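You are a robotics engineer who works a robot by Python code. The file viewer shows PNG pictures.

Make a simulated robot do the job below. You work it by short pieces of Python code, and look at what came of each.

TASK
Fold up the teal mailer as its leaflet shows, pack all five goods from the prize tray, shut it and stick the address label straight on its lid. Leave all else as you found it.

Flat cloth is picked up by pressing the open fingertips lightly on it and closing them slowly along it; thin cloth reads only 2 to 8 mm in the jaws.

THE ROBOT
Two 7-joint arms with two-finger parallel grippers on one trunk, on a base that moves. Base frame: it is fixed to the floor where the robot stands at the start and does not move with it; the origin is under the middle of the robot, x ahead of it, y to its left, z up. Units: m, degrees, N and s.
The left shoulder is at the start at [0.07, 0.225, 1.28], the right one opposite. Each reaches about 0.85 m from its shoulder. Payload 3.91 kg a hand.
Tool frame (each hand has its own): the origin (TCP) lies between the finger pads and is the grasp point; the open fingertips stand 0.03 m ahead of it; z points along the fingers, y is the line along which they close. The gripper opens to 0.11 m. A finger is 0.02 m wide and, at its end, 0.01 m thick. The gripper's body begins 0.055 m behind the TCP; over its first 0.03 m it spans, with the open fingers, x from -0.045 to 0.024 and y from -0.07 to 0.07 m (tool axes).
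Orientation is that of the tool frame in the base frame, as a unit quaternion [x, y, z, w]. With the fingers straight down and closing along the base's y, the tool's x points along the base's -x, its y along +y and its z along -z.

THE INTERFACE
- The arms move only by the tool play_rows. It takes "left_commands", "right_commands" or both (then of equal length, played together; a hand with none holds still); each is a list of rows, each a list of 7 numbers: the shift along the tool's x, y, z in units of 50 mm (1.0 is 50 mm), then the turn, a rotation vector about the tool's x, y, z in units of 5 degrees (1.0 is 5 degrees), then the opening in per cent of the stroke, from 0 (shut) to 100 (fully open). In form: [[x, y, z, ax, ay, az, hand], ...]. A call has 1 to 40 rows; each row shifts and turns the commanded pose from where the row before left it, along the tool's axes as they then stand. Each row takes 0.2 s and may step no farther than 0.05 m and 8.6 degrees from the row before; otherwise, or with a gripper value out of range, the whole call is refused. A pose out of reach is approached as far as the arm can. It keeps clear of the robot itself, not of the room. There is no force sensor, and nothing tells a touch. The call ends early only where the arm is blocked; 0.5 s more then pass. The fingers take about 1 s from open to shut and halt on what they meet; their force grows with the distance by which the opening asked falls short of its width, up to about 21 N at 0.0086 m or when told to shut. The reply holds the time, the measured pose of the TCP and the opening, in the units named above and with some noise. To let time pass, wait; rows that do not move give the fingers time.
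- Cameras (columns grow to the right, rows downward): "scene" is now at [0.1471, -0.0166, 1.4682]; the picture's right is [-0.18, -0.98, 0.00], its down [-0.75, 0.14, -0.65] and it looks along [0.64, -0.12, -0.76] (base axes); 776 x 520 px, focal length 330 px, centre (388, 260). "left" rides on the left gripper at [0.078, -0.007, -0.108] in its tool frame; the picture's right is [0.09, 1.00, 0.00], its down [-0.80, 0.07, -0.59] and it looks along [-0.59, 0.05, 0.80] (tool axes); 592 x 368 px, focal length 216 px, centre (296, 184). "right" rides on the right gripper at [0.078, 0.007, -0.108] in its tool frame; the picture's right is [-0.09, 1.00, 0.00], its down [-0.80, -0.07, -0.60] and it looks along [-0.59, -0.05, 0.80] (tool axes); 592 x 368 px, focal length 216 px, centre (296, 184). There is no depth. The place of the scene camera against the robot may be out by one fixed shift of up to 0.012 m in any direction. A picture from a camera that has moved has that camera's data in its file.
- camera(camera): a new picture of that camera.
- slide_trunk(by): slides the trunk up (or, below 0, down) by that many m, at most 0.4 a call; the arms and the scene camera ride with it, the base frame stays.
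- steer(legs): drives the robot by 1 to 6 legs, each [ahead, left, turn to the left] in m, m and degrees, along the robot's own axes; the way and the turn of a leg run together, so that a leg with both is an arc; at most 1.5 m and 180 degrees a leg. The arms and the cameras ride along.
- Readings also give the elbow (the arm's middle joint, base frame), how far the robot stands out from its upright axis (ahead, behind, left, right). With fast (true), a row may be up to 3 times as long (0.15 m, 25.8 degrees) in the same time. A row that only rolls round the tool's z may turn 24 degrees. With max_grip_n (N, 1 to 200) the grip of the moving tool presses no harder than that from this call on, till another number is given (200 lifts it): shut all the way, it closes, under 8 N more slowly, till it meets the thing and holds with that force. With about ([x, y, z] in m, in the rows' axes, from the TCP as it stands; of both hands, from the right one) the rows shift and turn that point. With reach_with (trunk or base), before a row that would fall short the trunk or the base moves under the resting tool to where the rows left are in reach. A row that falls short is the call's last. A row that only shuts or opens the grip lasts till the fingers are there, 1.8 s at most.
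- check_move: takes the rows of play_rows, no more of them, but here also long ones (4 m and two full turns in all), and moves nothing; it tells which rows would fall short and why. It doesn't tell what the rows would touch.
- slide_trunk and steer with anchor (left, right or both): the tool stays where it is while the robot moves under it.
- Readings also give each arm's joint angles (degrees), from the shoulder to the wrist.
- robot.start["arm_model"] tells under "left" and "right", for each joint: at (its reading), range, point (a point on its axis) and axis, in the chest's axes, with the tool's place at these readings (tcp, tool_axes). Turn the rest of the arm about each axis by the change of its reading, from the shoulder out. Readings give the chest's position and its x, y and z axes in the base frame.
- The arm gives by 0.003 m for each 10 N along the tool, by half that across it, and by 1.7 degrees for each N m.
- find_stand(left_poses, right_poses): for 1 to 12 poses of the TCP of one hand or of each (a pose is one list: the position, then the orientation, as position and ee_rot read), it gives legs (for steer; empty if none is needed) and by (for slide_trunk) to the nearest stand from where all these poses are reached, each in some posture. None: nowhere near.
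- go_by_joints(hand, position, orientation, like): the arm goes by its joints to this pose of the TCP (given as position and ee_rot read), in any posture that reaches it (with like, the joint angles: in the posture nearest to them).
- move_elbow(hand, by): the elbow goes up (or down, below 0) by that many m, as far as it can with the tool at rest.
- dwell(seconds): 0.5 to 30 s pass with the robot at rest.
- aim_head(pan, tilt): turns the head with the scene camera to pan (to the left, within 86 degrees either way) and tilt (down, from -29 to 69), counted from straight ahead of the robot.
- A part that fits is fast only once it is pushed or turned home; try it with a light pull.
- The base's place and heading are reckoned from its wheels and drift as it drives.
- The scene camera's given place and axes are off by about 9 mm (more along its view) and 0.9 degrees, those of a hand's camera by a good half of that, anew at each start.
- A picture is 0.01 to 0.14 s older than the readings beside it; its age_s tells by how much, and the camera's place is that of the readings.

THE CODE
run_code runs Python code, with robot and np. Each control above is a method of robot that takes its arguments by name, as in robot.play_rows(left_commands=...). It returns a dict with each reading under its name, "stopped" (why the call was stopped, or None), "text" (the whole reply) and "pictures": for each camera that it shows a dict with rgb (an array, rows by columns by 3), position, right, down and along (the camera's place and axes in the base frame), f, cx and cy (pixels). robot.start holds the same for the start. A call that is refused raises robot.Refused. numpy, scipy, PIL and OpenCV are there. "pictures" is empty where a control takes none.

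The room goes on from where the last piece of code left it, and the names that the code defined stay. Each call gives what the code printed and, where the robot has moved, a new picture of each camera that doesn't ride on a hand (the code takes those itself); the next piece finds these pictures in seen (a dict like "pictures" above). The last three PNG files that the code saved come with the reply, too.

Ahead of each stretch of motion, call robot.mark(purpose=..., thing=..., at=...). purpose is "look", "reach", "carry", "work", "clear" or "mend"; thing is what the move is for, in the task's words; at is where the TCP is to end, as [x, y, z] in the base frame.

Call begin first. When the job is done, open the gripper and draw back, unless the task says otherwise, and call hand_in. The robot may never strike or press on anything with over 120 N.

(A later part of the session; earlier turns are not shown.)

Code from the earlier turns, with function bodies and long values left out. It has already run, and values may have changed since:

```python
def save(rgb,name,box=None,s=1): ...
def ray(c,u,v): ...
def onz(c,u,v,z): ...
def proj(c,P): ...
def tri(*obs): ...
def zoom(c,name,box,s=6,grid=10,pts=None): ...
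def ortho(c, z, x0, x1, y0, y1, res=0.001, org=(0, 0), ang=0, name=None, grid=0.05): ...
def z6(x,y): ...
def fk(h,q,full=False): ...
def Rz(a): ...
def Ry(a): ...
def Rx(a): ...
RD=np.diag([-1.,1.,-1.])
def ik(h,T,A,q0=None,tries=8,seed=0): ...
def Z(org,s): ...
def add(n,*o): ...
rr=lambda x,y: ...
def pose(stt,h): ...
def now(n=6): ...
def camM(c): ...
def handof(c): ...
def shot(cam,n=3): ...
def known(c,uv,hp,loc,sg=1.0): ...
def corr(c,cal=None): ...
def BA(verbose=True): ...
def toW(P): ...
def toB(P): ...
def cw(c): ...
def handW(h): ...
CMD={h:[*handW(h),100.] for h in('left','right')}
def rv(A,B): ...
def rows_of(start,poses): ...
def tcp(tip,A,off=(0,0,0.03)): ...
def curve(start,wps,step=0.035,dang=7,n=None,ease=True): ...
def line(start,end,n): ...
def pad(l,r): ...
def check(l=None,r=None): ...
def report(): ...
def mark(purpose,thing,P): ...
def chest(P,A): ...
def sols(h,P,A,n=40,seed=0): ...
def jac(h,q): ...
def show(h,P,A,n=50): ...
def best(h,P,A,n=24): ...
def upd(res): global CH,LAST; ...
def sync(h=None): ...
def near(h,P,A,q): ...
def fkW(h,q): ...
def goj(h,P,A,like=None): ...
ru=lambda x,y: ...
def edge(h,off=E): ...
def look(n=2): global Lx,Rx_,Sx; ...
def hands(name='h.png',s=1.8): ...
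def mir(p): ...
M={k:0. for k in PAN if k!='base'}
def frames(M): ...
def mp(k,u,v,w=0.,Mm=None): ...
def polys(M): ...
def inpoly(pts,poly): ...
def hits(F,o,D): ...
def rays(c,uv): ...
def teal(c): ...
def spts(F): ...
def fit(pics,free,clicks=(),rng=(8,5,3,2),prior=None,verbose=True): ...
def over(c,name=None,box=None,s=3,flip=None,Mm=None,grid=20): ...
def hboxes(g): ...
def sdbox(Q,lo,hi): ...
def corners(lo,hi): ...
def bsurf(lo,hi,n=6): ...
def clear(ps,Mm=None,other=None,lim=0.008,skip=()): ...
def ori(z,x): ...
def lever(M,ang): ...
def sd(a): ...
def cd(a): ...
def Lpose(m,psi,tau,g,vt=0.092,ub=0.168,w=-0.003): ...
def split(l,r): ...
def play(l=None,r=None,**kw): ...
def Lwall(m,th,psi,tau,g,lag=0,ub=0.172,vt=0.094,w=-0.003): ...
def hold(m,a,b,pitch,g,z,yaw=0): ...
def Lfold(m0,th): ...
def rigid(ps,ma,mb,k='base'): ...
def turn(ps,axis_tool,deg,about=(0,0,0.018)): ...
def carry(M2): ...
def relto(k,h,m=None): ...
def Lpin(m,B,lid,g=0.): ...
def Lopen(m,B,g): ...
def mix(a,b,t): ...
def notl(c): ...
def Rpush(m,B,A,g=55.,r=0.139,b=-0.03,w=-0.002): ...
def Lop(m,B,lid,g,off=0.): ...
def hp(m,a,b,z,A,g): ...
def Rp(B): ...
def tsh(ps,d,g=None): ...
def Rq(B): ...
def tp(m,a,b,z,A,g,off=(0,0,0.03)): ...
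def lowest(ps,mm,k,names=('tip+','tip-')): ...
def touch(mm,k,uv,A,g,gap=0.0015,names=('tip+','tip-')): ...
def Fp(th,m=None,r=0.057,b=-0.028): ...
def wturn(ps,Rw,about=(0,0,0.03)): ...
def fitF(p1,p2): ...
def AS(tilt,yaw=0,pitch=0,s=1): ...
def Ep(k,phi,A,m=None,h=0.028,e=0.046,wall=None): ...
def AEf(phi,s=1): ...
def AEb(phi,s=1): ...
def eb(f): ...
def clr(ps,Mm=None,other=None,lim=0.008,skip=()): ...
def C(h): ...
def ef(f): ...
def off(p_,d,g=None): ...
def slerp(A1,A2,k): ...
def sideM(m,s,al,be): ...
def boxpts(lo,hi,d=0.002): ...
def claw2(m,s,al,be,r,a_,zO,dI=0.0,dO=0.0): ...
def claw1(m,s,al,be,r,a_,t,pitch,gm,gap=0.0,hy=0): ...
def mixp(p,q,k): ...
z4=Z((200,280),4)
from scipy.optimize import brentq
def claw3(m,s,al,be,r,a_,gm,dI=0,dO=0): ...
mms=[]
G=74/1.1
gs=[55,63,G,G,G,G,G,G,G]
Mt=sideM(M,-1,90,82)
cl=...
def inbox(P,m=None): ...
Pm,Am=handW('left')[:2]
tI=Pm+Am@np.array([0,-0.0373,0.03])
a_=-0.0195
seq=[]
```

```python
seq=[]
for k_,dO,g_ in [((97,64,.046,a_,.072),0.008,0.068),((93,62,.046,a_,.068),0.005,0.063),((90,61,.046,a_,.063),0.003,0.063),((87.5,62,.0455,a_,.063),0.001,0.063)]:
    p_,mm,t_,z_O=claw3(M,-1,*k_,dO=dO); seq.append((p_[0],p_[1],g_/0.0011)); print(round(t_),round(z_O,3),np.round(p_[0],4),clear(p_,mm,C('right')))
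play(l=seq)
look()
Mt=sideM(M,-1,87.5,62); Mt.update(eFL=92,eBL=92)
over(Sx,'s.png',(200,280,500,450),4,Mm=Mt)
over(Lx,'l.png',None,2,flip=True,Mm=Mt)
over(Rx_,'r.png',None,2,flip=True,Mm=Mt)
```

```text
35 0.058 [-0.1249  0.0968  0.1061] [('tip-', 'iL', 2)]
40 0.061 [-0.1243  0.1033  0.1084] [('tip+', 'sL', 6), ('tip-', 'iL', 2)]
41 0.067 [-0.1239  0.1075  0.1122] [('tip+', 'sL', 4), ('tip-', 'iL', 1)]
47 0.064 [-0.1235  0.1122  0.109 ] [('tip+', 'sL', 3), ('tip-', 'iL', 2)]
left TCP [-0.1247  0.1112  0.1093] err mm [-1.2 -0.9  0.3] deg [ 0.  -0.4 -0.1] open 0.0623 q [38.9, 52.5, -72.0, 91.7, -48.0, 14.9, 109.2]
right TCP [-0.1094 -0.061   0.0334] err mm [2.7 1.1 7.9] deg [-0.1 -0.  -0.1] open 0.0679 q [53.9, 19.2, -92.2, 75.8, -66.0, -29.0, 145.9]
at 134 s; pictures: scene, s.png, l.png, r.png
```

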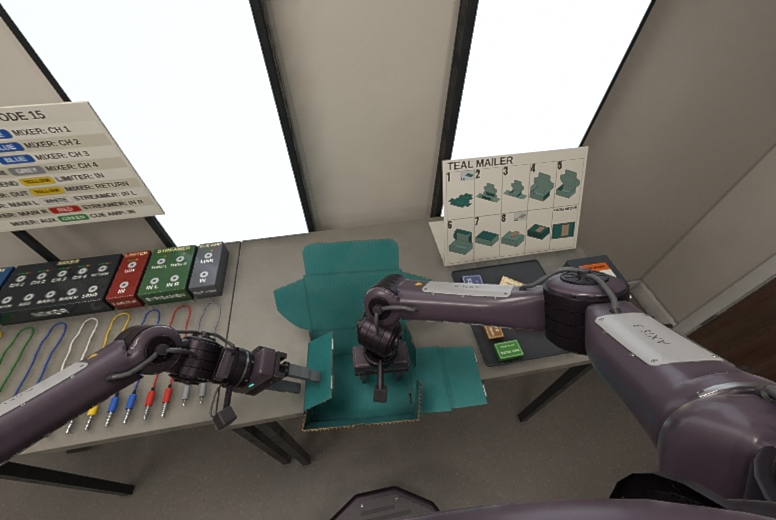

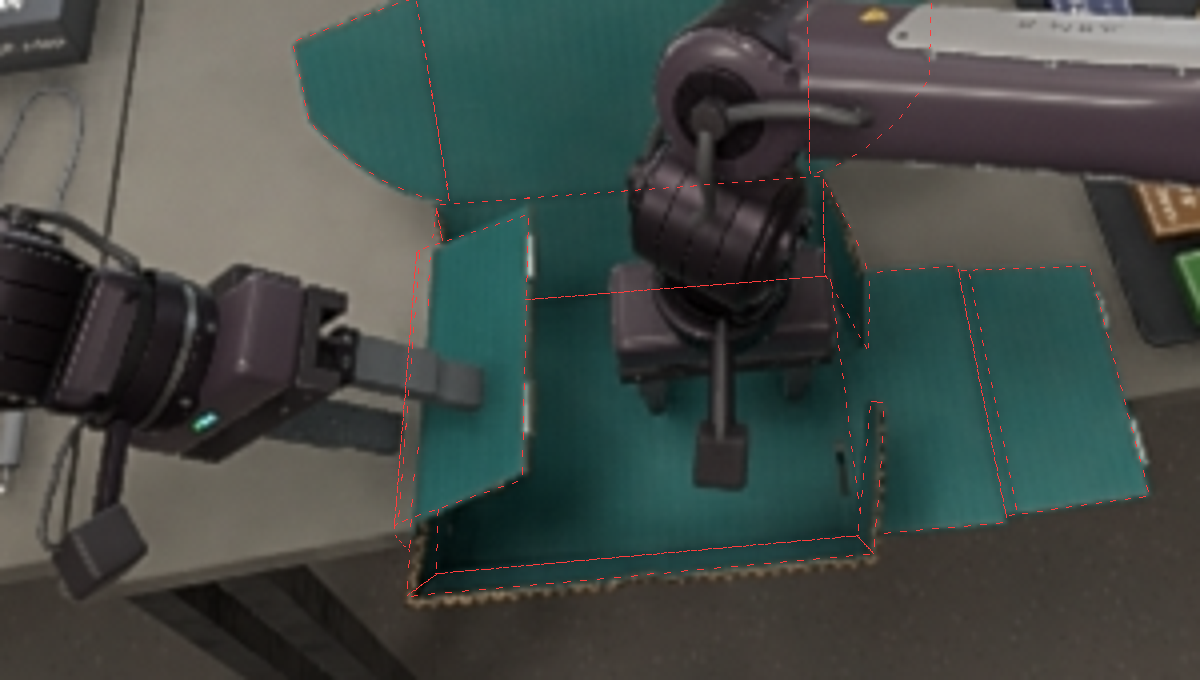

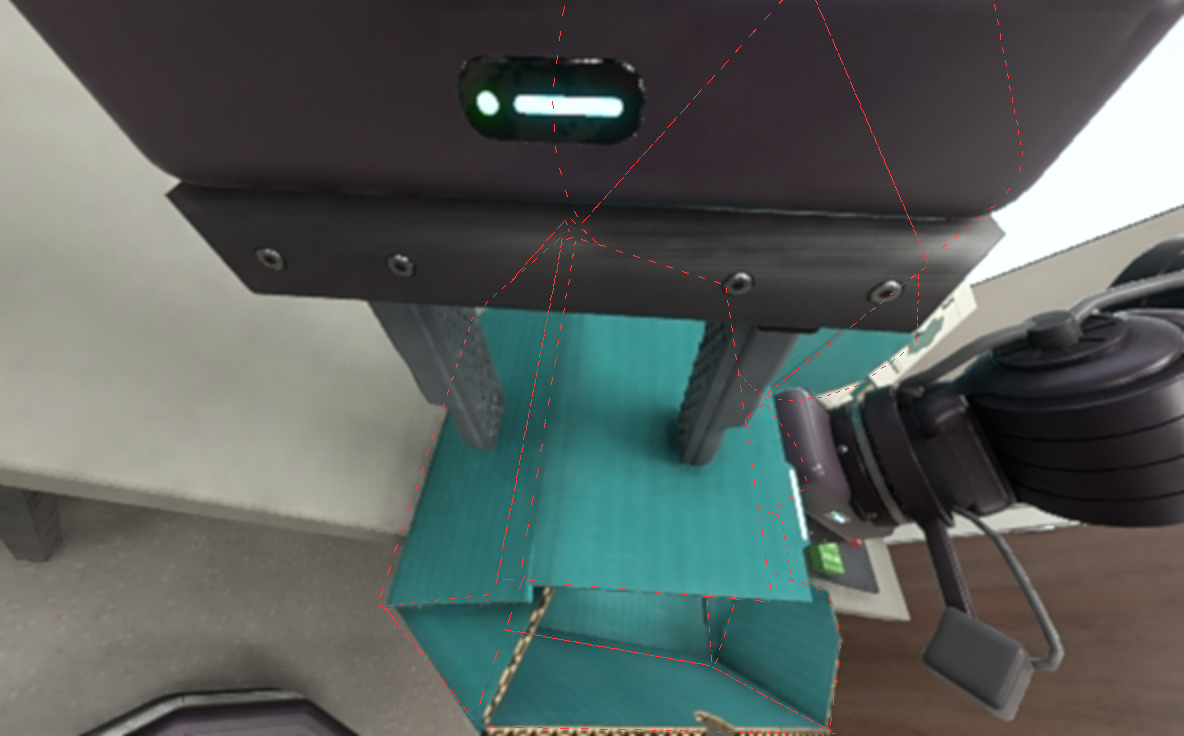

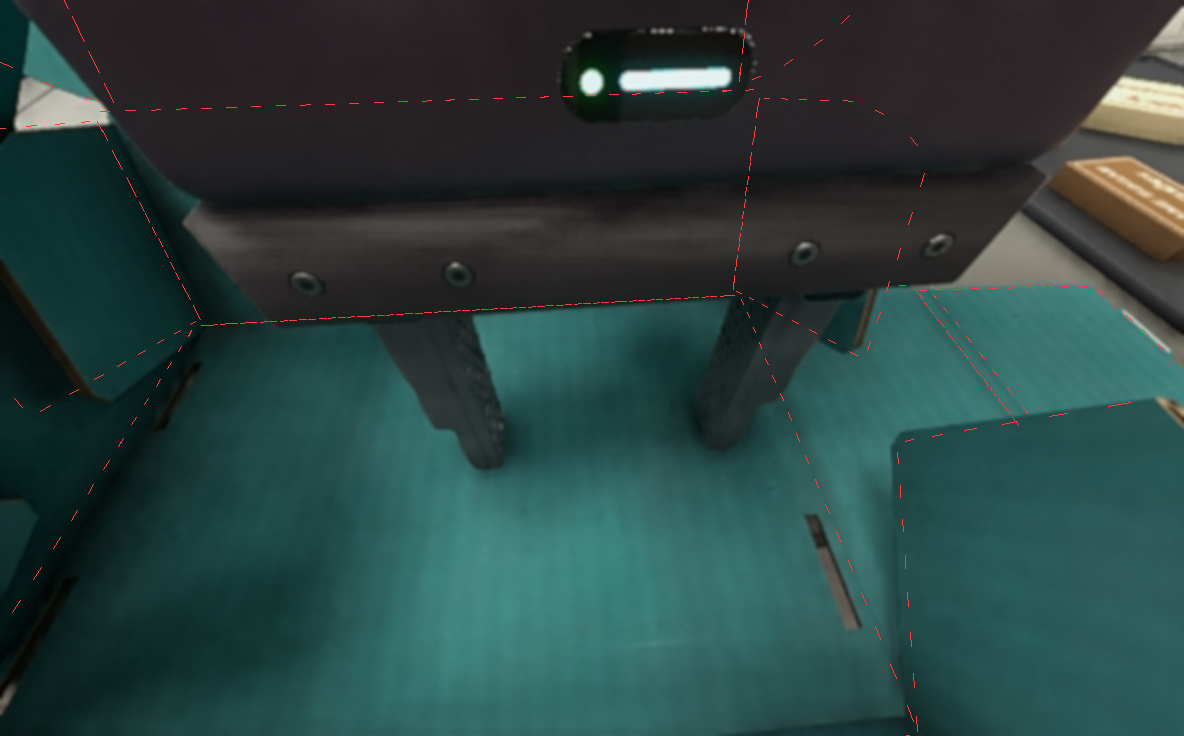

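```python
def fitc(free,cl,sig=None):
    from scipy.optimize import least_squares
    x0=np.array([float(M[k] if k in M else M['p'+k[1]]*2) for k in free])
    def mk(x):
        m=dict(M)
        for k,v in zip(free,x):
            if k in('bL','bR'): m['p'+k[1]]=v/2; m['i'+k[1]]=v/2
            else: m[k]=v
        return m
    cs=[cw(c[0]) for c in cl]
    def res(x):
        m=mk(x); o=[]
        for c_,(pic,px,k,uv) in zip(cs,cl):
            q=np.array(proj(c_,mp(k,uv[0],uv[1],uv[2] if len(uv)>2 else 0,m))).ravel()[:2]
            o+=list(q-np.array(px))
        return np.r_[o,(x-x0)*0.02]
    s=least_squares(res,x0); M.update(mk(s.x))
    print({k:round(float(v),1) for k,v in zip(free,s.x)},'res',np.round(s.fun[:2*len(cl)].reshape(-1,2),1).tolist())
M.update(sL=95,pL=25,iL=25,eFL=106,eBL=106)
cl=[(Sx,z4(529,206),'iL',(0.068,0.2775)),(Sx,z4(526,472),'iL',(-0.068,0.2775)),
(Lx,ru(812,601),'iL',(-0.068,0.2775)),(Lx,ru(533,603),'sL',(-0.075,0.196)),(Lx,ru(391,606),'base',(-0.075,0.1165)),
(Rx_,ru(93,397),'eBL',(0.078,0.1825)),(Rx_,ru(36,505),'eFL',(-0.079,0.1825)),(Lx,ru(485,726),'eFL',(-0.1505,0.113)),
(Sx,z4(1147,494),'iR',(-0.068,-0.2775)),(Sx,z4(1090,266),'iR',(0.068,-0.2775)),(Sx,z4(294,45),'fL',(0.267,0.174))]
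fitc(['u','v','yaw','sL','bL','B','F','eFL','eBL'],cl)
def tipI(h):
    P_,A_=handW(h)[:2]; s=-1 if h=='left' else 1; S='L' if s<0 else 'R'
    t_=P_+A_@np.array([0,s*CMD[h][2]*0.00055,0.03])
    O_=mp('i'+S,0,-s*0.2025,0,M); d_=mp('i'+S,0,-s*1.2025,0,M)-O_; n_=O_-mp('i'+S,0,-s*0.2025,1,M)
    o_=P_+A_@np.array([0,-s*CMD[h][2]*0.00055,0.03]); O2=mp('s'+S,0,-s*0.1165,0,M); n2=O2-mp('s'+S,0,-s*0.1165,1,M); d2=mp('s'+S,0,-s*1.1165,0,M)-O2
    print('I: r %.4f off %.4f   O: z %.4f off %.4f'%((t_-O_)@d_,(t_-O_)@n_,(o_-O2)@d2,(o_-O2)@n2))
tipI('left')
over(Lx,'l.png',None,2,flip=True)
```

```text
{'u': -114.2, 'v': -14.3, 'yaw': -4.8, 'sL': 93.6, 'bL': 46.6, 'B': 64.1, 'F': 68.5, 'eFL': 102.7, 'eBL': 103.0} res [[1.2, -0.5], [1.1, -0.5], [-0.8, 0.2], [1.0, 1.1], [2.0, -0.9], [-0.2, -1.2], [0.0, -0.3], [-0.3, -0.0], [1.9, -1.4], [0.6, -1.4], [1.3, -2.5]]
I: r 0.0370 off 0.0010   O: z 0.0632 off 0.0116
at 134 s; pictures: l.png
```

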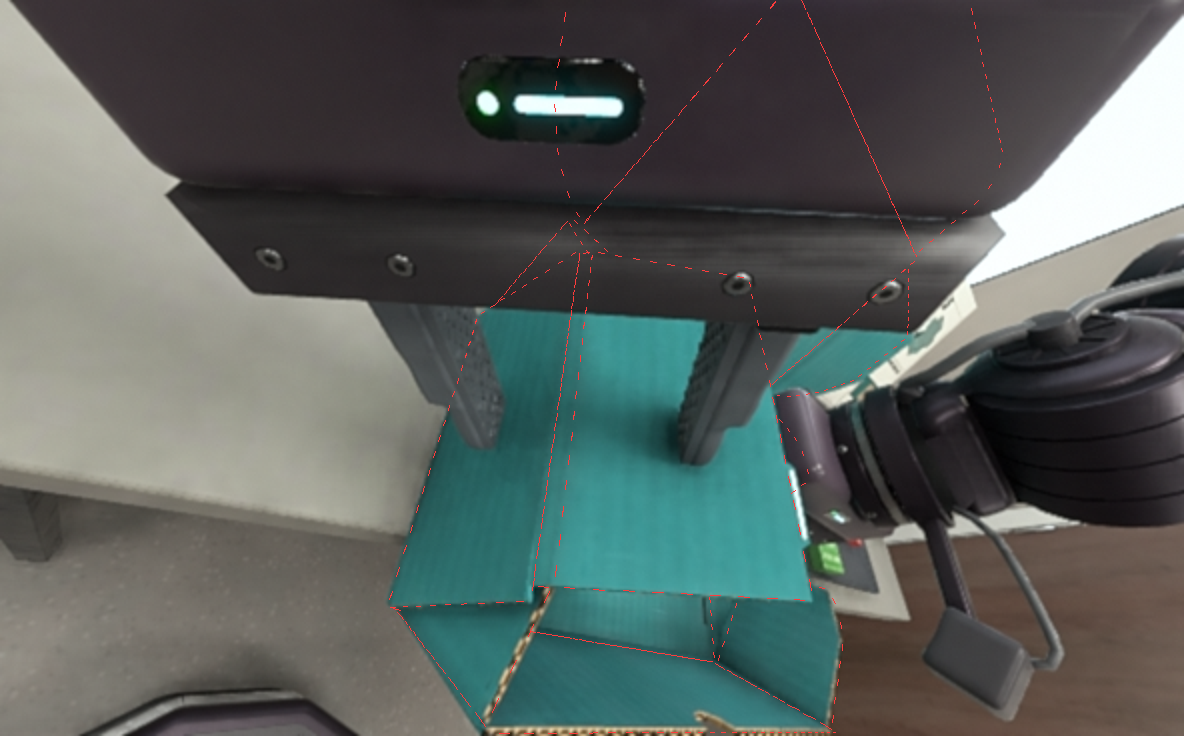

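```python
a_=-0.018
seq=[];mms=[]
KK=[((91,43,.050,a_,.072),0.005),((89,42,.062,a_,.083),0.003),((88,46,.068,a_,.086),0.0),((88,56,.068,a_,.086),0),((88.5,66,.068,a_,.086),0),((89,76,.067,a_,.083),0),((89,86,.066,a_,.080),0),((89.5,96,.064,a_,.077),0),((89.5,106,.062,a_,.072),0)]
for k_,dO in KK:
    p_,mm,t_,z_O=claw3(M,-1,*k_,dO=dO); seq.append(p_); print(k_[:3],round(t_),round(z_O,3),np.round(p_[0],4),[o for o in clear(p_,mm,C('right')) if o[0][:3] not in('tip',)])
for k_ in [(90,116,.06,a_,.040),(90,126,.058,a_,.035),(90,136,.056,a_,.031),(90,146,.055,a_,.028),(90,156,.054,a_,.026),(90,166,.054,a_,.025),(90,174,.054,a_,.025)]:
    p_,mm,t_=claw2(M,-1,*k_); print(k_[:3],round(t_),round(p_[2]*1.1),np.round(p_[0],4),[o for o in clear(p_,mm,C('right')) if o[0][:3] not in('tip',)])
```

```text
(91, 43, 0.05) 53 0.064 [-0.1218  0.1111  0.1133] []
(89, 42, 0.062) 56 0.064 [-0.1219  0.1107  0.1173] []
(88, 46, 0.068) 55 0.065 [-0.1222  0.1067  0.1194] []
(88, 56, 0.068) 48 0.063 [-0.1227  0.1001  0.1166] []
(88.5, 66, 0.068) 41 0.059 [-0.1233  0.0934  0.112 ] []
(89, 76, 0.067) 34 0.057 [-0.1238  0.0876  0.1074] []
(89, 86, 0.066) 28 0.054 [-0.1241  0.0841  0.1014] [('fin-', 'other body', 22)]
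(89.5, 96, 0.064) 25 0.046 [-0.1242  0.0831  0.0917] [('fin-', 'other body', 22)]
(89.5, 106, 0.062) 23 0.04 [-0.1241  0.0837  0.0836] [('fin-', 'other body', 24)]
(90, 116, 0.06) 16 64 [-0.1242  0.0824  0.0797] [('fin+', 'sL', 7), ('body', 'other body', 22)]
(90, 126, 0.058) 15 57 [-0.124   0.0849  0.0732] [('fin+', 'sL', 7), ('body', 'other body', 22)]
(90, 136, 0.056) 14 49 [-0.1237  0.0882  0.0679] [('fin+', 'sL', 7), ('body', 'other body', 24)]
(90, 146, 0.055) 12 40 [-0.1235  0.0913  0.0636] [('fin+', 'sL', 6)]
(90, 156, 0.054) 11 31 [-0.1232  0.095   0.0605] [('fin-', 'eFL', 4), ('fin+', 'sL', 6), ('fin-', 'iL', 6)]
(90, 166, 0.054) 8 22 [-0.1229  0.0979  0.0583] [('fin-', 'eFL', -2), ('fin+', 'sL', 4), ('fin-', 'pL', 7), ('fin-', 'iL', 3)]
(90, 174, 0.054) 5 15 [-0.1228  0.0998  0.0575] [('fin-', 'eFL', -4), ('fin+', 'sL', 3), ('fin+', 'pL', 6), ('fin-', 'pL', 2), ('fin-', 'iL', 2)]
at 134 s; pictures: none, as the robot has not moved
```

```python
gs=[80,86,86,86,86,81,77,72,72]
seq=[(p_[0],p_[1],g_/1.1) for p_,g_ in zip(seq,gs)]
play(l=seq)
look()
Mt=sideM(M,-1,89.5,106); Mt.update(eFL=94,eBL=94)
over(Sx,'s.png',(200,280,500,450),4,Mm=Mt)
over(Lx,'l.png',None,2,flip=True,Mm=Mt)
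over(Rx_,'r.png',None,2,flip=True,Mm=Mt)
```

```text
left TCP [-0.1254  0.0781  0.1003] err mm [-1.3 -5.6 16.8] deg [-4.2 -0.2 -0.6] open 0.0763 q [44.3, 43.7, -74.7, 95.4, -56.8, -10.0, 120.1]
right TCP [-0.1108 -0.0609  0.0336] err mm [1.4 1.2 8.1] deg [ 0.1 -0.3 -0.1] open 0.0681 q [53.9, 18.8, -92.2, 75.0, -65.8, -28.9, 145.4]
at 136 s; pictures: scene, s.png, l.png, r.png
```

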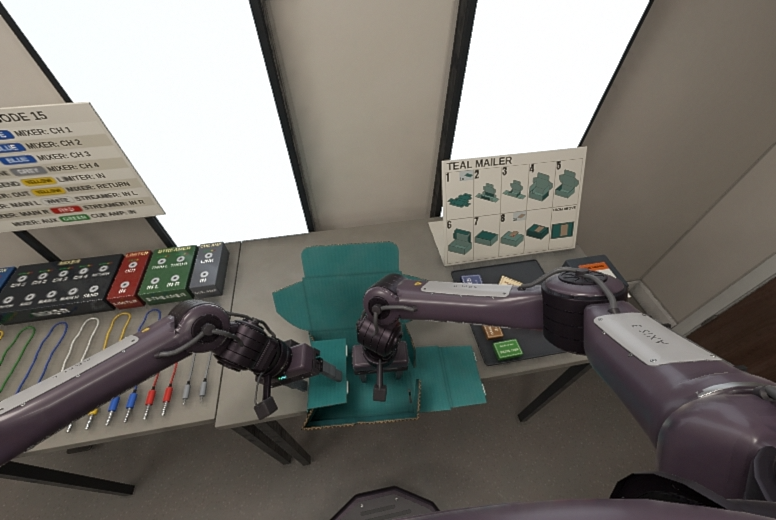

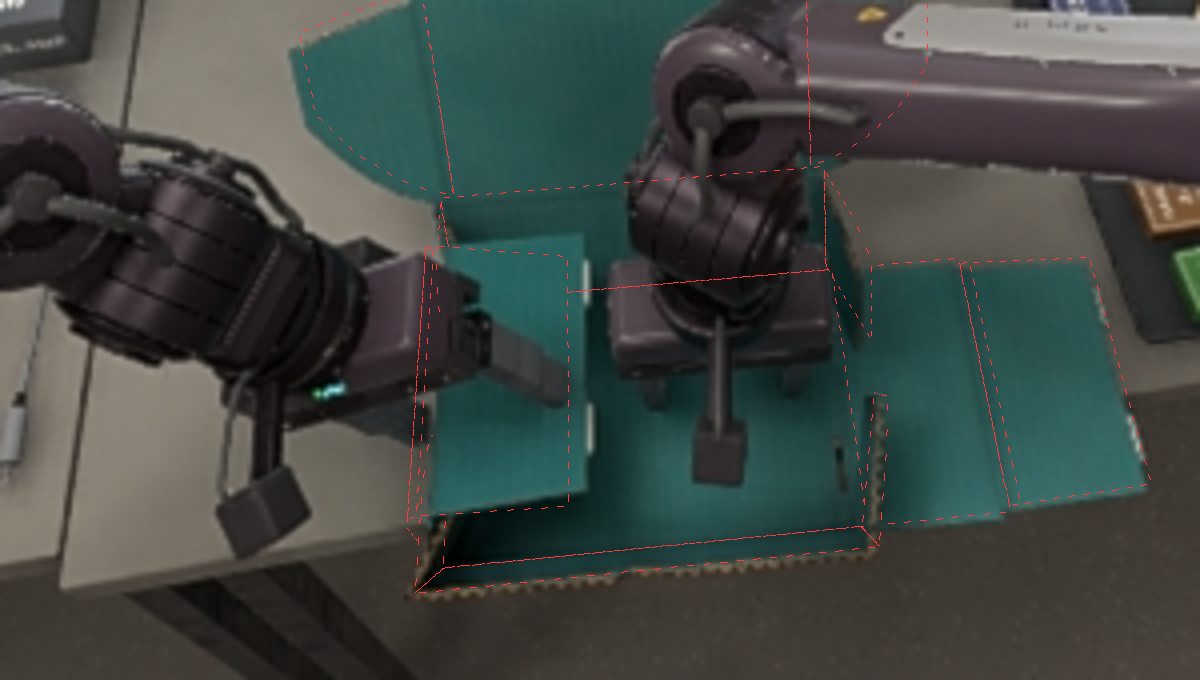

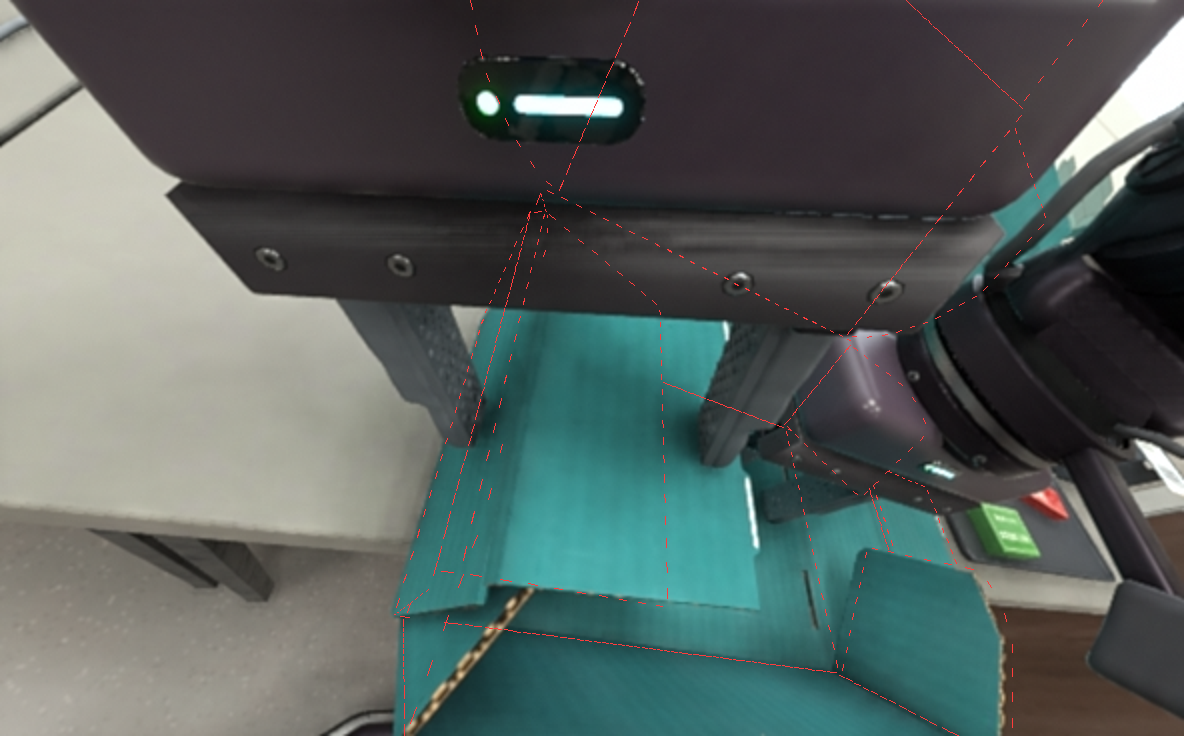

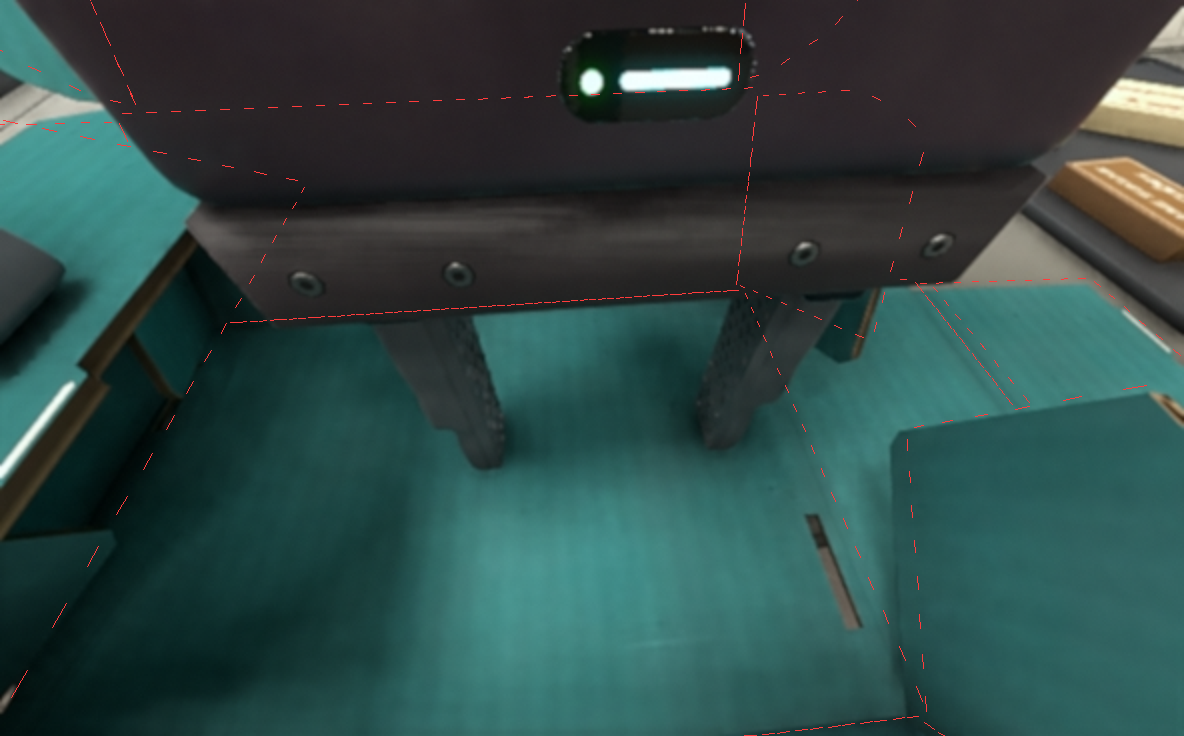

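```python
M.update(sL=100,pL=37,iL=37,eFL=120,eBL=120,B=69,F=71)
cl=[(Sx,z4(583,233),'iL',(0.068,0.2775)),(Sx,z4(587,490),'iL',(-0.068,0.2775)),
(Lx,ru(759,609),'iL',(-0.068,0.2775)),(Lx,ru(486,604),'sL',(-0.075,0.196)),(Lx,ru(397,616),'base',(-0.075,0.1165)),
(Rx_,ru(178,398),'eBL',(0.078,0.1825)),(Rx_,ru(114,535),'eFL',(-0.079,0.1825)),(Sx,z4(407,597),'eFL',(-0.1505,0.113)),
(Sx,z4(1145,491),'iR',(-0.068,-0.2775)),(Sx,z4(1088,263),'iR',(0.068,-0.2775)),(Sx,z4(290,50),'fL',(0.267,0.174)),
(Rx_,ru(897,434),'eFR',(-0.079,-0.1825)),(Rx_,ru(1152,394),'eFR',(-0.1345,-0.1825)),(Rx_,ru(857,360),'eBR',(0.078,-0.1825)),(Rx_,ru(1092,282),'iR',(0.068,-0.2775)),
(Lx,ru(867,548),'eFR',(-0.079,-0.1825)),(Lx,ru(974,574),'eFR',(-0.1345,-0.1825)),(Lx,ru(838,672),'base',(-0.075,-0.1165))]
fitc(['u','v','yaw','sL','bL','B','F','eFL','eBL','eFR','eBR'],cl)
tipI('left')
over(Sx,'s.png',(200,280,500,450),4)
over(Lx,'l.png',None,2,flip=True)
over(Rx_,'r.png',None,2,flip=True)
EB=[(0.1335,0.1825),(0.141,0.172),(0.1465,0.158),(0.1495,0.113)]; EF=[(-0.1345,0.1825),(-0.142,0.172),(-0.1475,0.158),(-0.1505,0.113)]
for k_,pts,sg in (('eBL',EB,1),('eFL',EF,1),('eBR',EB,-1),('eFR',EF,-1)):
    print(k_,[np.round(inbox(mp(k_,p_[0],sg*p_[1],0,M)),4).tolist() for p_ in pts])
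print('spine',inbox(mp('iL',0,0.2025,0,M)),inbox(mp('sL',0,0.196,0,M)))
```

```text
{'u': -115.4, 'v': -13.4, 'yaw': -5.0, 'sL': 99.7, 'bL': 76.2, 'B': 68.1, 'F': 67.9, 'eFL': 121.3, 'eBL': 117.3, 'eFR': 81.6, 'eBR': 79.4} res [[2.0, 0.9], [1.9, 0.3], [-0.7, -1.1], [1.3, 1.4], [3.4, -1.0], [0.0, 0.0], [-0.2, 0.3], [1.4, -0.2], [1.5, -0.7], [0.3, -0.6], [0.7, -0.8], [2.2, 0.7], [-1.4, 2.3], [-0.1, -0.6], [-0.6, 0.3], [1.9, 0.2], [-2.0, 0.5], [-0.4, -2.3]]
I: r 0.0540 off 0.0016   O: z 0.0557 off 0.0014
eBL [[0.0395, 0.0811, 0.0793], [0.051, 0.0859, 0.0828], [0.0646, 0.0923, 0.0833], [0.1028, 0.113, 0.0711]]
eFL [[-0.0423, 0.0769, 0.0794], [-0.0535, 0.0823, 0.083], [-0.0666, 0.0896, 0.0836], [-0.1034, 0.113, 0.072]]
eBR [[0.0334, -0.1258, 0.0818], [0.0458, -0.1239, 0.0849], [0.0606, -0.1213, 0.0848], [0.1028, -0.113, 0.0711]]
eFR [[-0.0336, -0.1231, 0.083], [-0.0461, -0.1216, 0.086], [-0.061, -0.1196, 0.0859], [-0.1034, -0.113, 0.072]]
spine [-1.07011832e-18  9.83394284e-02  8.47392199e-02] [-6.05297437e-19  1.03153420e-01  8.03716709e-02]
at 136 s; pictures: s.png, l.png, r.png
```

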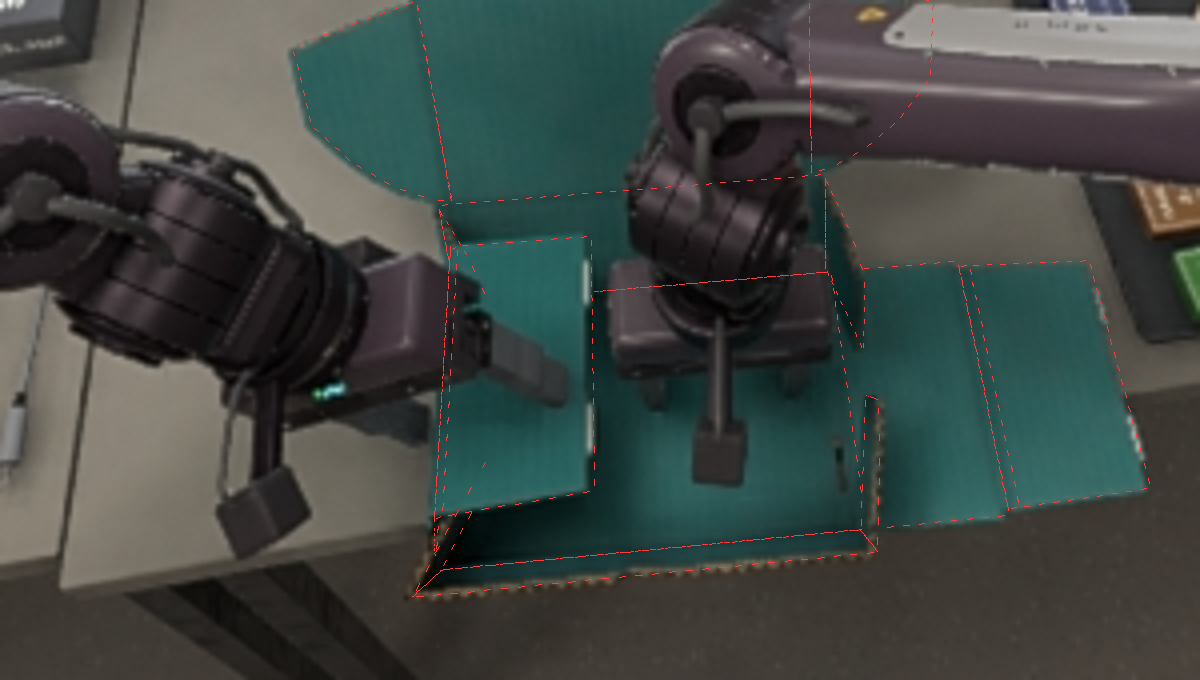

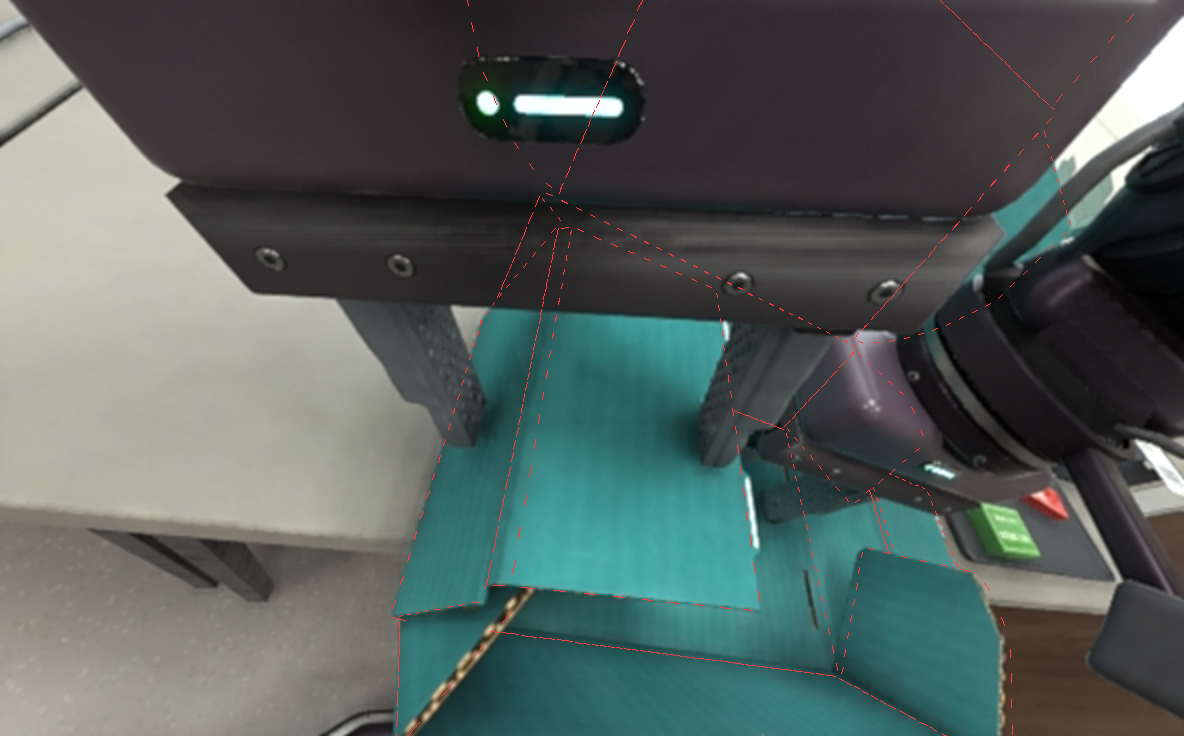

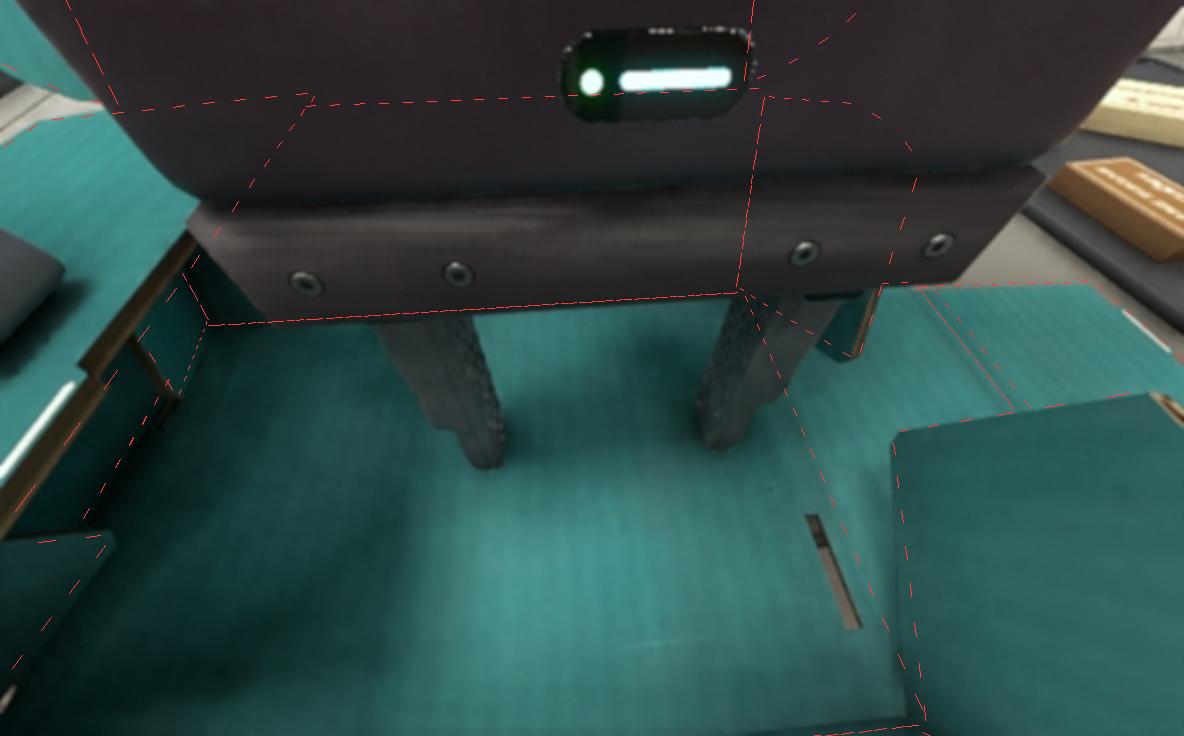

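```python
a_=-0.018
seq=[]
KK=[((99,73,.055,a_,.076),0.003,76),((96,62,.057,a_,.076),0.003,80),((91,49,.061,a_,.080),0.002,85),((86,38,.066,a_,.085),0.0,85),((86,36,.068,a_,.085),0.0,85),((87,46,.067,a_,.085),0,85),((88,57,.066,a_,.085),0,85)]
for k_,dO,g_ in KK:
    p_,mm,t_,z_O=claw3(M,-1,*k_,dO=dO); seq.append((p_[0],p_[1],g_/1.1)); print(k_[:3],round(t_),round(z_O,3),np.round(p_[0],4))
print(check(seq,None))
```

```text
(99, 73, 0.055) 28 0.056 [-0.1253  0.0806  0.1023]
(96, 62, 0.057) 35 0.063 [-0.1247  0.088   0.1116]
(91, 49, 0.061) 49 0.065 [-0.1234  0.103   0.1169]
(86, 38, 0.066) 64 0.065 [-0.1221  0.118   0.1183]
(86, 36, 0.068) 64 0.068 [-0.122   0.1187  0.1208]
(87, 46, 0.067) 56 0.065 [-0.1228  0.11    0.1189]
(88, 57, 0.066) 48 0.061 [-0.1235  0.1015  0.1147]
every row is in reach
at 136 s; pictures: scene
```

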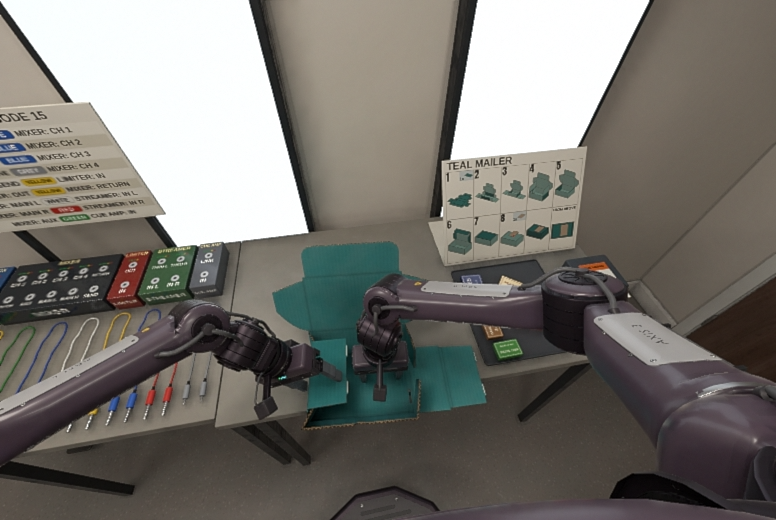

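```python
KK=[((99,73,.055,a_,.076),0.003,76),((96,62,.057,a_,.076),0.003,80),((91,50,.062,a_,.080),0.002,85),((87,42,.067,a_,.085),0.0,85),((87,47,.067,a_,.085),0,85),((87.5,54,.066,a_,.085),0,85)]
seq=[]
for k_,dO,g_ in KK:
    p_,mm,t_,z_O=claw3(M,-1,*k_,dO=dO); seq.append((p_[0],p_[1],g_/1.1))
mark('mend','teal mailer: ease left inner wall off the ears',seq[-1][0])
play(l=seq)
look()
Mt=sideM(M,-1,87.5,54); Mt.update(eFL=92,eBL=92)
over(Sx,'s.png',(200,280,500,450),4,Mm=Mt)
over(Lx,'l.png',None,2,flip=True,Mm=Mt)
over(Rx_,'r.png',None,2,flip=True,Mm=Mt)
```

```text
left TCP [-0.1248  0.1026  0.1152] err mm [-1.6 -1.7 -0.5] deg [-0.  -0.  -0.2] open 0.0847 q [37.0, 51.9, -69.7, 90.8, -47.9, 18.0, 108.5]
right TCP [-0.1113 -0.0599  0.034 ] err mm [0.8 2.2 8.5] deg [ 0.1 -0.1 -0.2] open 0.0681 q [53.8, 19.1, -92.2, 75.7, -65.9, -29.0, 145.8]
at 138 s; pictures: scene, s.png, l.png, r.png
```

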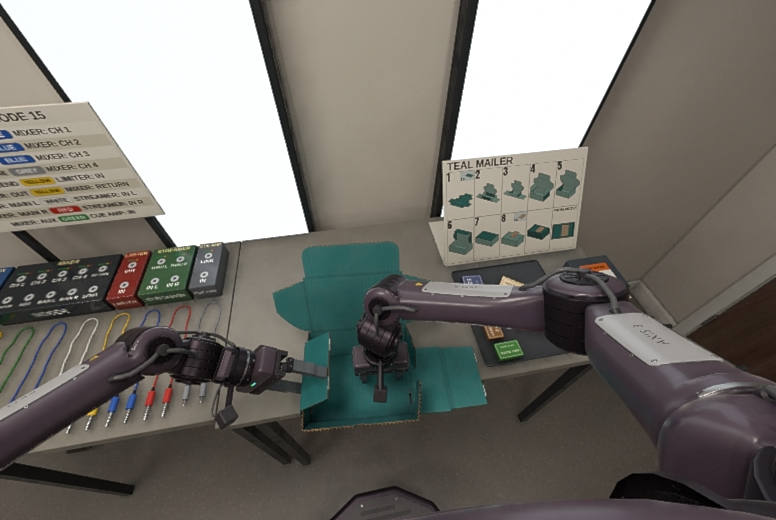

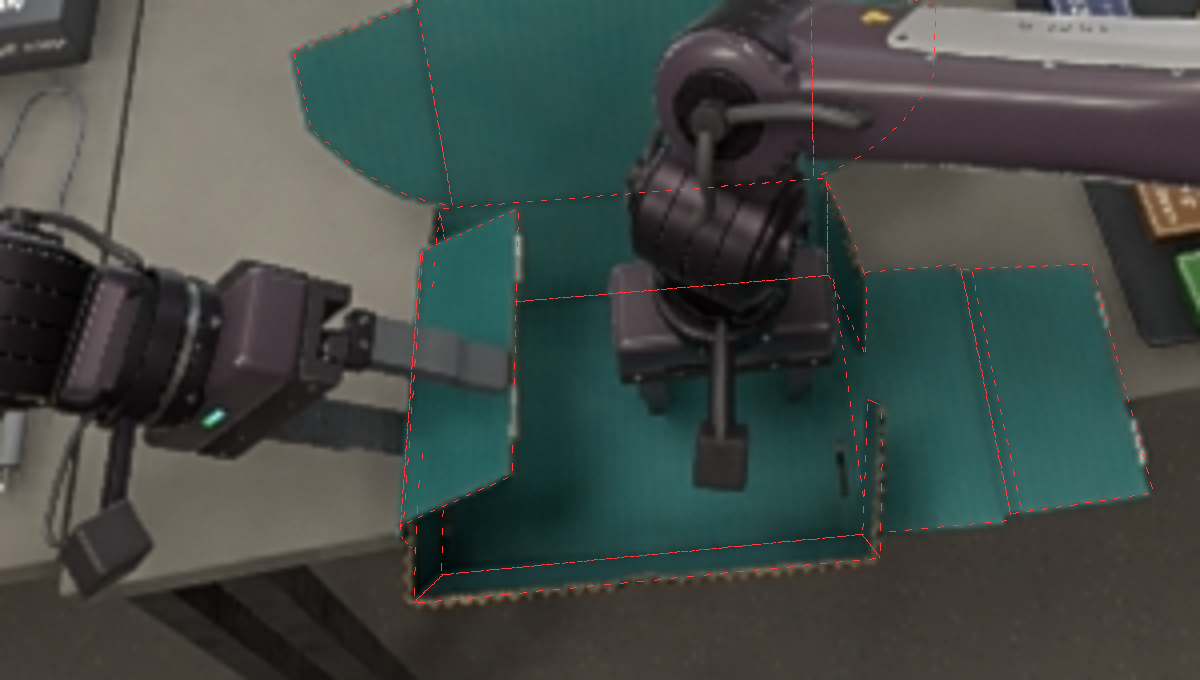

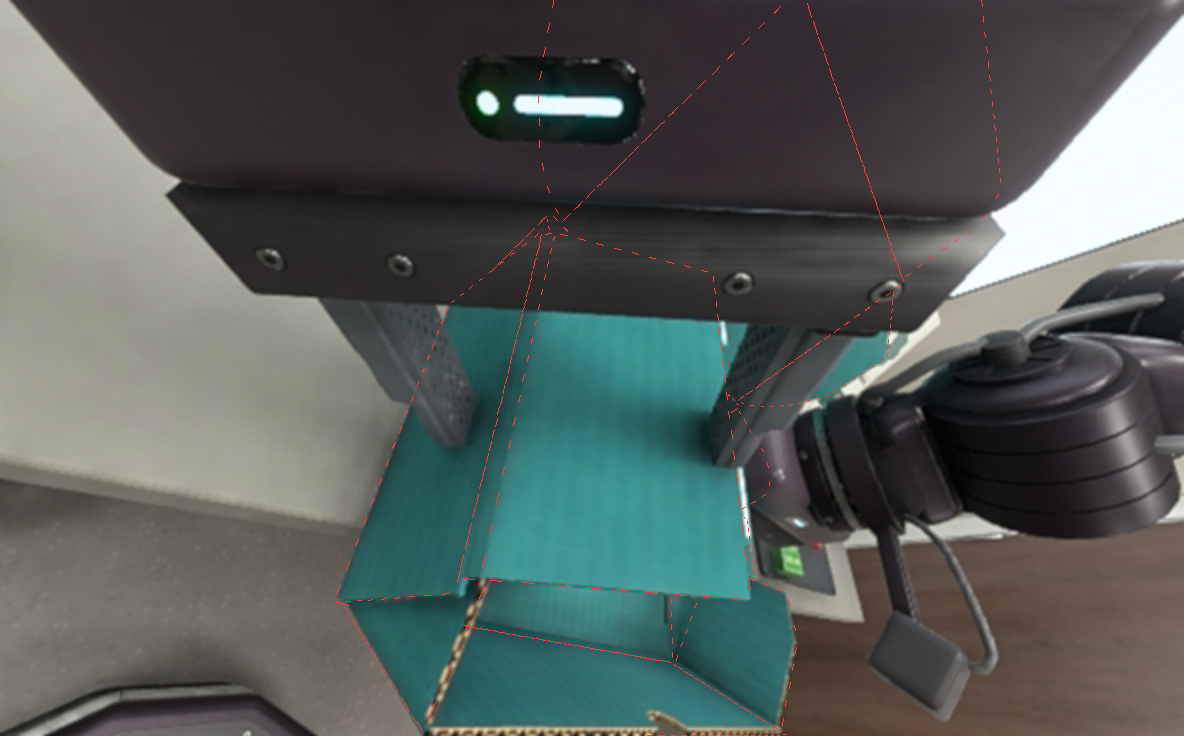

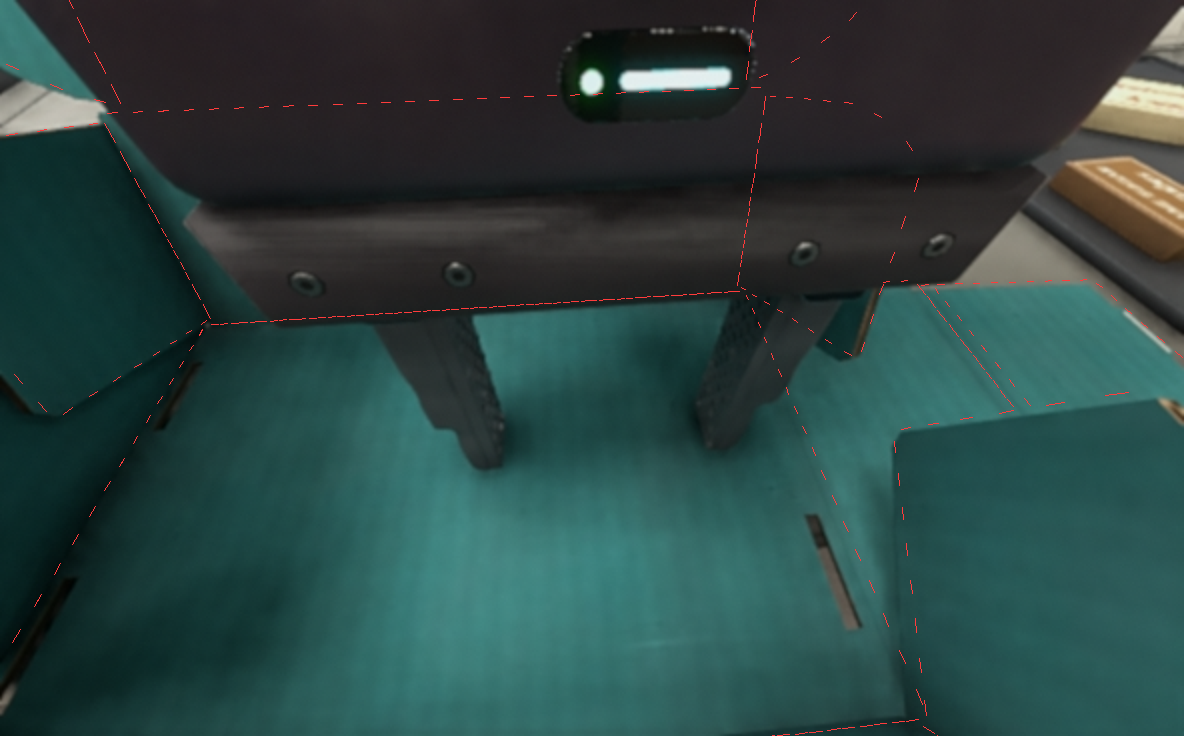

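```python
M.update(sL=87.5,pL=27,iL=27,eFL=92,eBL=92,B=68,F=68.5,v=-12.8)
def earpt(m,k,e):
    sg=1 if k[2]=='L' else -1
    pts=EB if k[1]=='B' else EF
    es=[p_[1]-0.113 for p_ in pts][::-1]; hs=[p_[0] for p_ in pts][::-1]
    return mp(k,np.interp(e,es,hs),sg*(0.113+e),0,m)
def earhold(m,w,e=0.049,dz=0.0,lead=0.0,S='R',wF=None):
    mm=dict(m); mm['B']=w; mm['F']=wF or w
    pb=inbox(earpt(mm,'eB'+S,e),mm); pf=inbox(earpt(mm,'eF'+S,e),mm)
    half=(pb[0]-pf[0])/2-lead; ac=(pb[0]+pf[0])/2
    zs=[]
    for k,sg in(('eB'+S,1),('eF'+S,-1)):
        Q=np.array([inbox(earpt(mm,k,e_),mm) for e_ in np.linspace(0,0.0695,140)])
        ok=np.abs(sg*(Q[:,0]-ac)-half)<=0.005; zs.append(Q[ok,2].max())
    A=Rz(m['yaw']+(90 if S=='R' else -90))@RD
    return tp(mm,ac,(pb[1]+pf[1])/2,np.mean(zs)+dz,A,(2*half-0.01)/0.0011),mm
for w in (68,72,76,80,84,87,90):
    p_,mm=earhold(M,w); print(w,np.round(inbox(p_[0]),4),round(p_[2]*1.1),[o for o in clear(p_,mm,C('left'),0.012) if o[0][:3]!='tip'])
h0,_=earhold(M,68,dz=0.012)
r0=C('right')
w1=off(r0,(0,0,0.035),70); w2=(np.array([-0.116,-0.085,0.122]),Rz(M['yaw']+35)@RD,80); w3=off(h0,(0,0.008,0.008)); w3=(w3[0],Rz(M['yaw']+78)@RD,h0[2])
pr=curve(r0,[w1,w2,w3,h0],step=0.03,dang=8)
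for p_ in pr: print(np.round(p_[0],3),round(p_[2]),clear(p_,M,C('left')))
print(check(None,pr))
```

```text
68 [-0.     -0.1211  0.1154] 103 []
72 [-0.     -0.1211  0.1142] 92 []
76 [ 0.     -0.1211  0.1126] 80 []
80 [ 1.000e-04 -1.211e-01  1.106e-01] 69 []
84 [ 1.000e-04 -1.211e-01  1.082e-01] 59 []
87 [ 1.000e-04 -1.211e-01  1.062e-01] 51 []
90 [ 0.0002 -0.1211  0.1041] 43 [('body', 'lid', 6), ('body', 'fR', 6), ('body', 'tuck', 7)]
[-0.112 -0.062  0.036] 64 [('tip+', 'base', 4), ('tip-', 'base', 4), ('tip+', 'table', 5), ('tip-', 'table', 5)]
[-0.112 -0.062  0.056] 69 []
[-0.112 -0.063  0.076] 72 []
[-0.113 -0.067  0.093] 74 []
[-0.114 -0.074  0.107] 76 []
[-0.115 -0.08   0.117] 78 []
[-0.116 -0.087  0.123] 81 []
[-0.118 -0.093  0.127] 83 []
[-0.12  -0.101  0.13 ] 85 []
[-0.123 -0.108  0.133] 88 []
[-0.125 -0.116  0.134] 90 []
[-0.126 -0.123  0.135] 93 []
[-0.126 -0.128  0.134] 94 []
[-0.126 -0.132  0.13 ] 94 []
[-0.126 -0.133  0.127] 94 []
every row is in reach
at 138 s; pictures: scene
```

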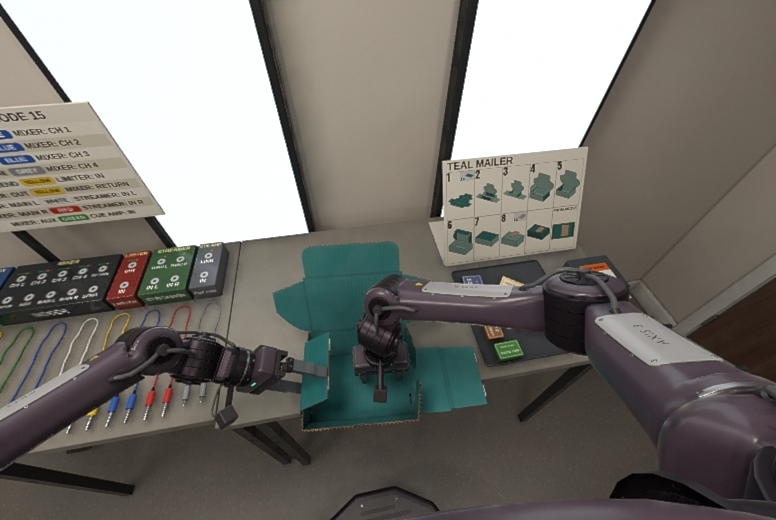

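```python
Mh=dict(M); Mh['v']=-13.4
l1=claw3(Mh,-1,87.5,58,.066,a_,.085)[0]; l2=claw3(Mh,-1,87.5,62,.0655,a_,.085)[0]
pl=[l1]+[l2]*(len(pr)-1)
mark('reach','teal mailer: right ears, to stand front and back walls upright',pr[-1][0])
play(l=pl,r=pr)
look()
M.update(sL=87.5,pL=31,iL=31)
over(Sx,'s.png',(200,280,500,450),4)
over(Lx,'l.png',None,2,flip=True)
over(Rx_,'r.png',None,2,flip=True)
```

```text
left TCP [-0.1254  0.0991  0.1113] err mm [-1.8 -0.9 -0.6] deg [-0.3 -0.2 -0.1] open 0.0847 q [38.9, 51.8, -71.9, 93.4, -47.7, 12.5, 111.0]
right TCP [-0.1261 -0.1328  0.1265] err mm [-0.2  0.6 -0.9] deg [-0.  -0.1 -0. ] open 0.1033 q [74.3, 35.6, -105.9, 102.7, -67.9, -18.0, 70.9]
at 143 s; pictures: scene, s.png, l.png, r.png
```

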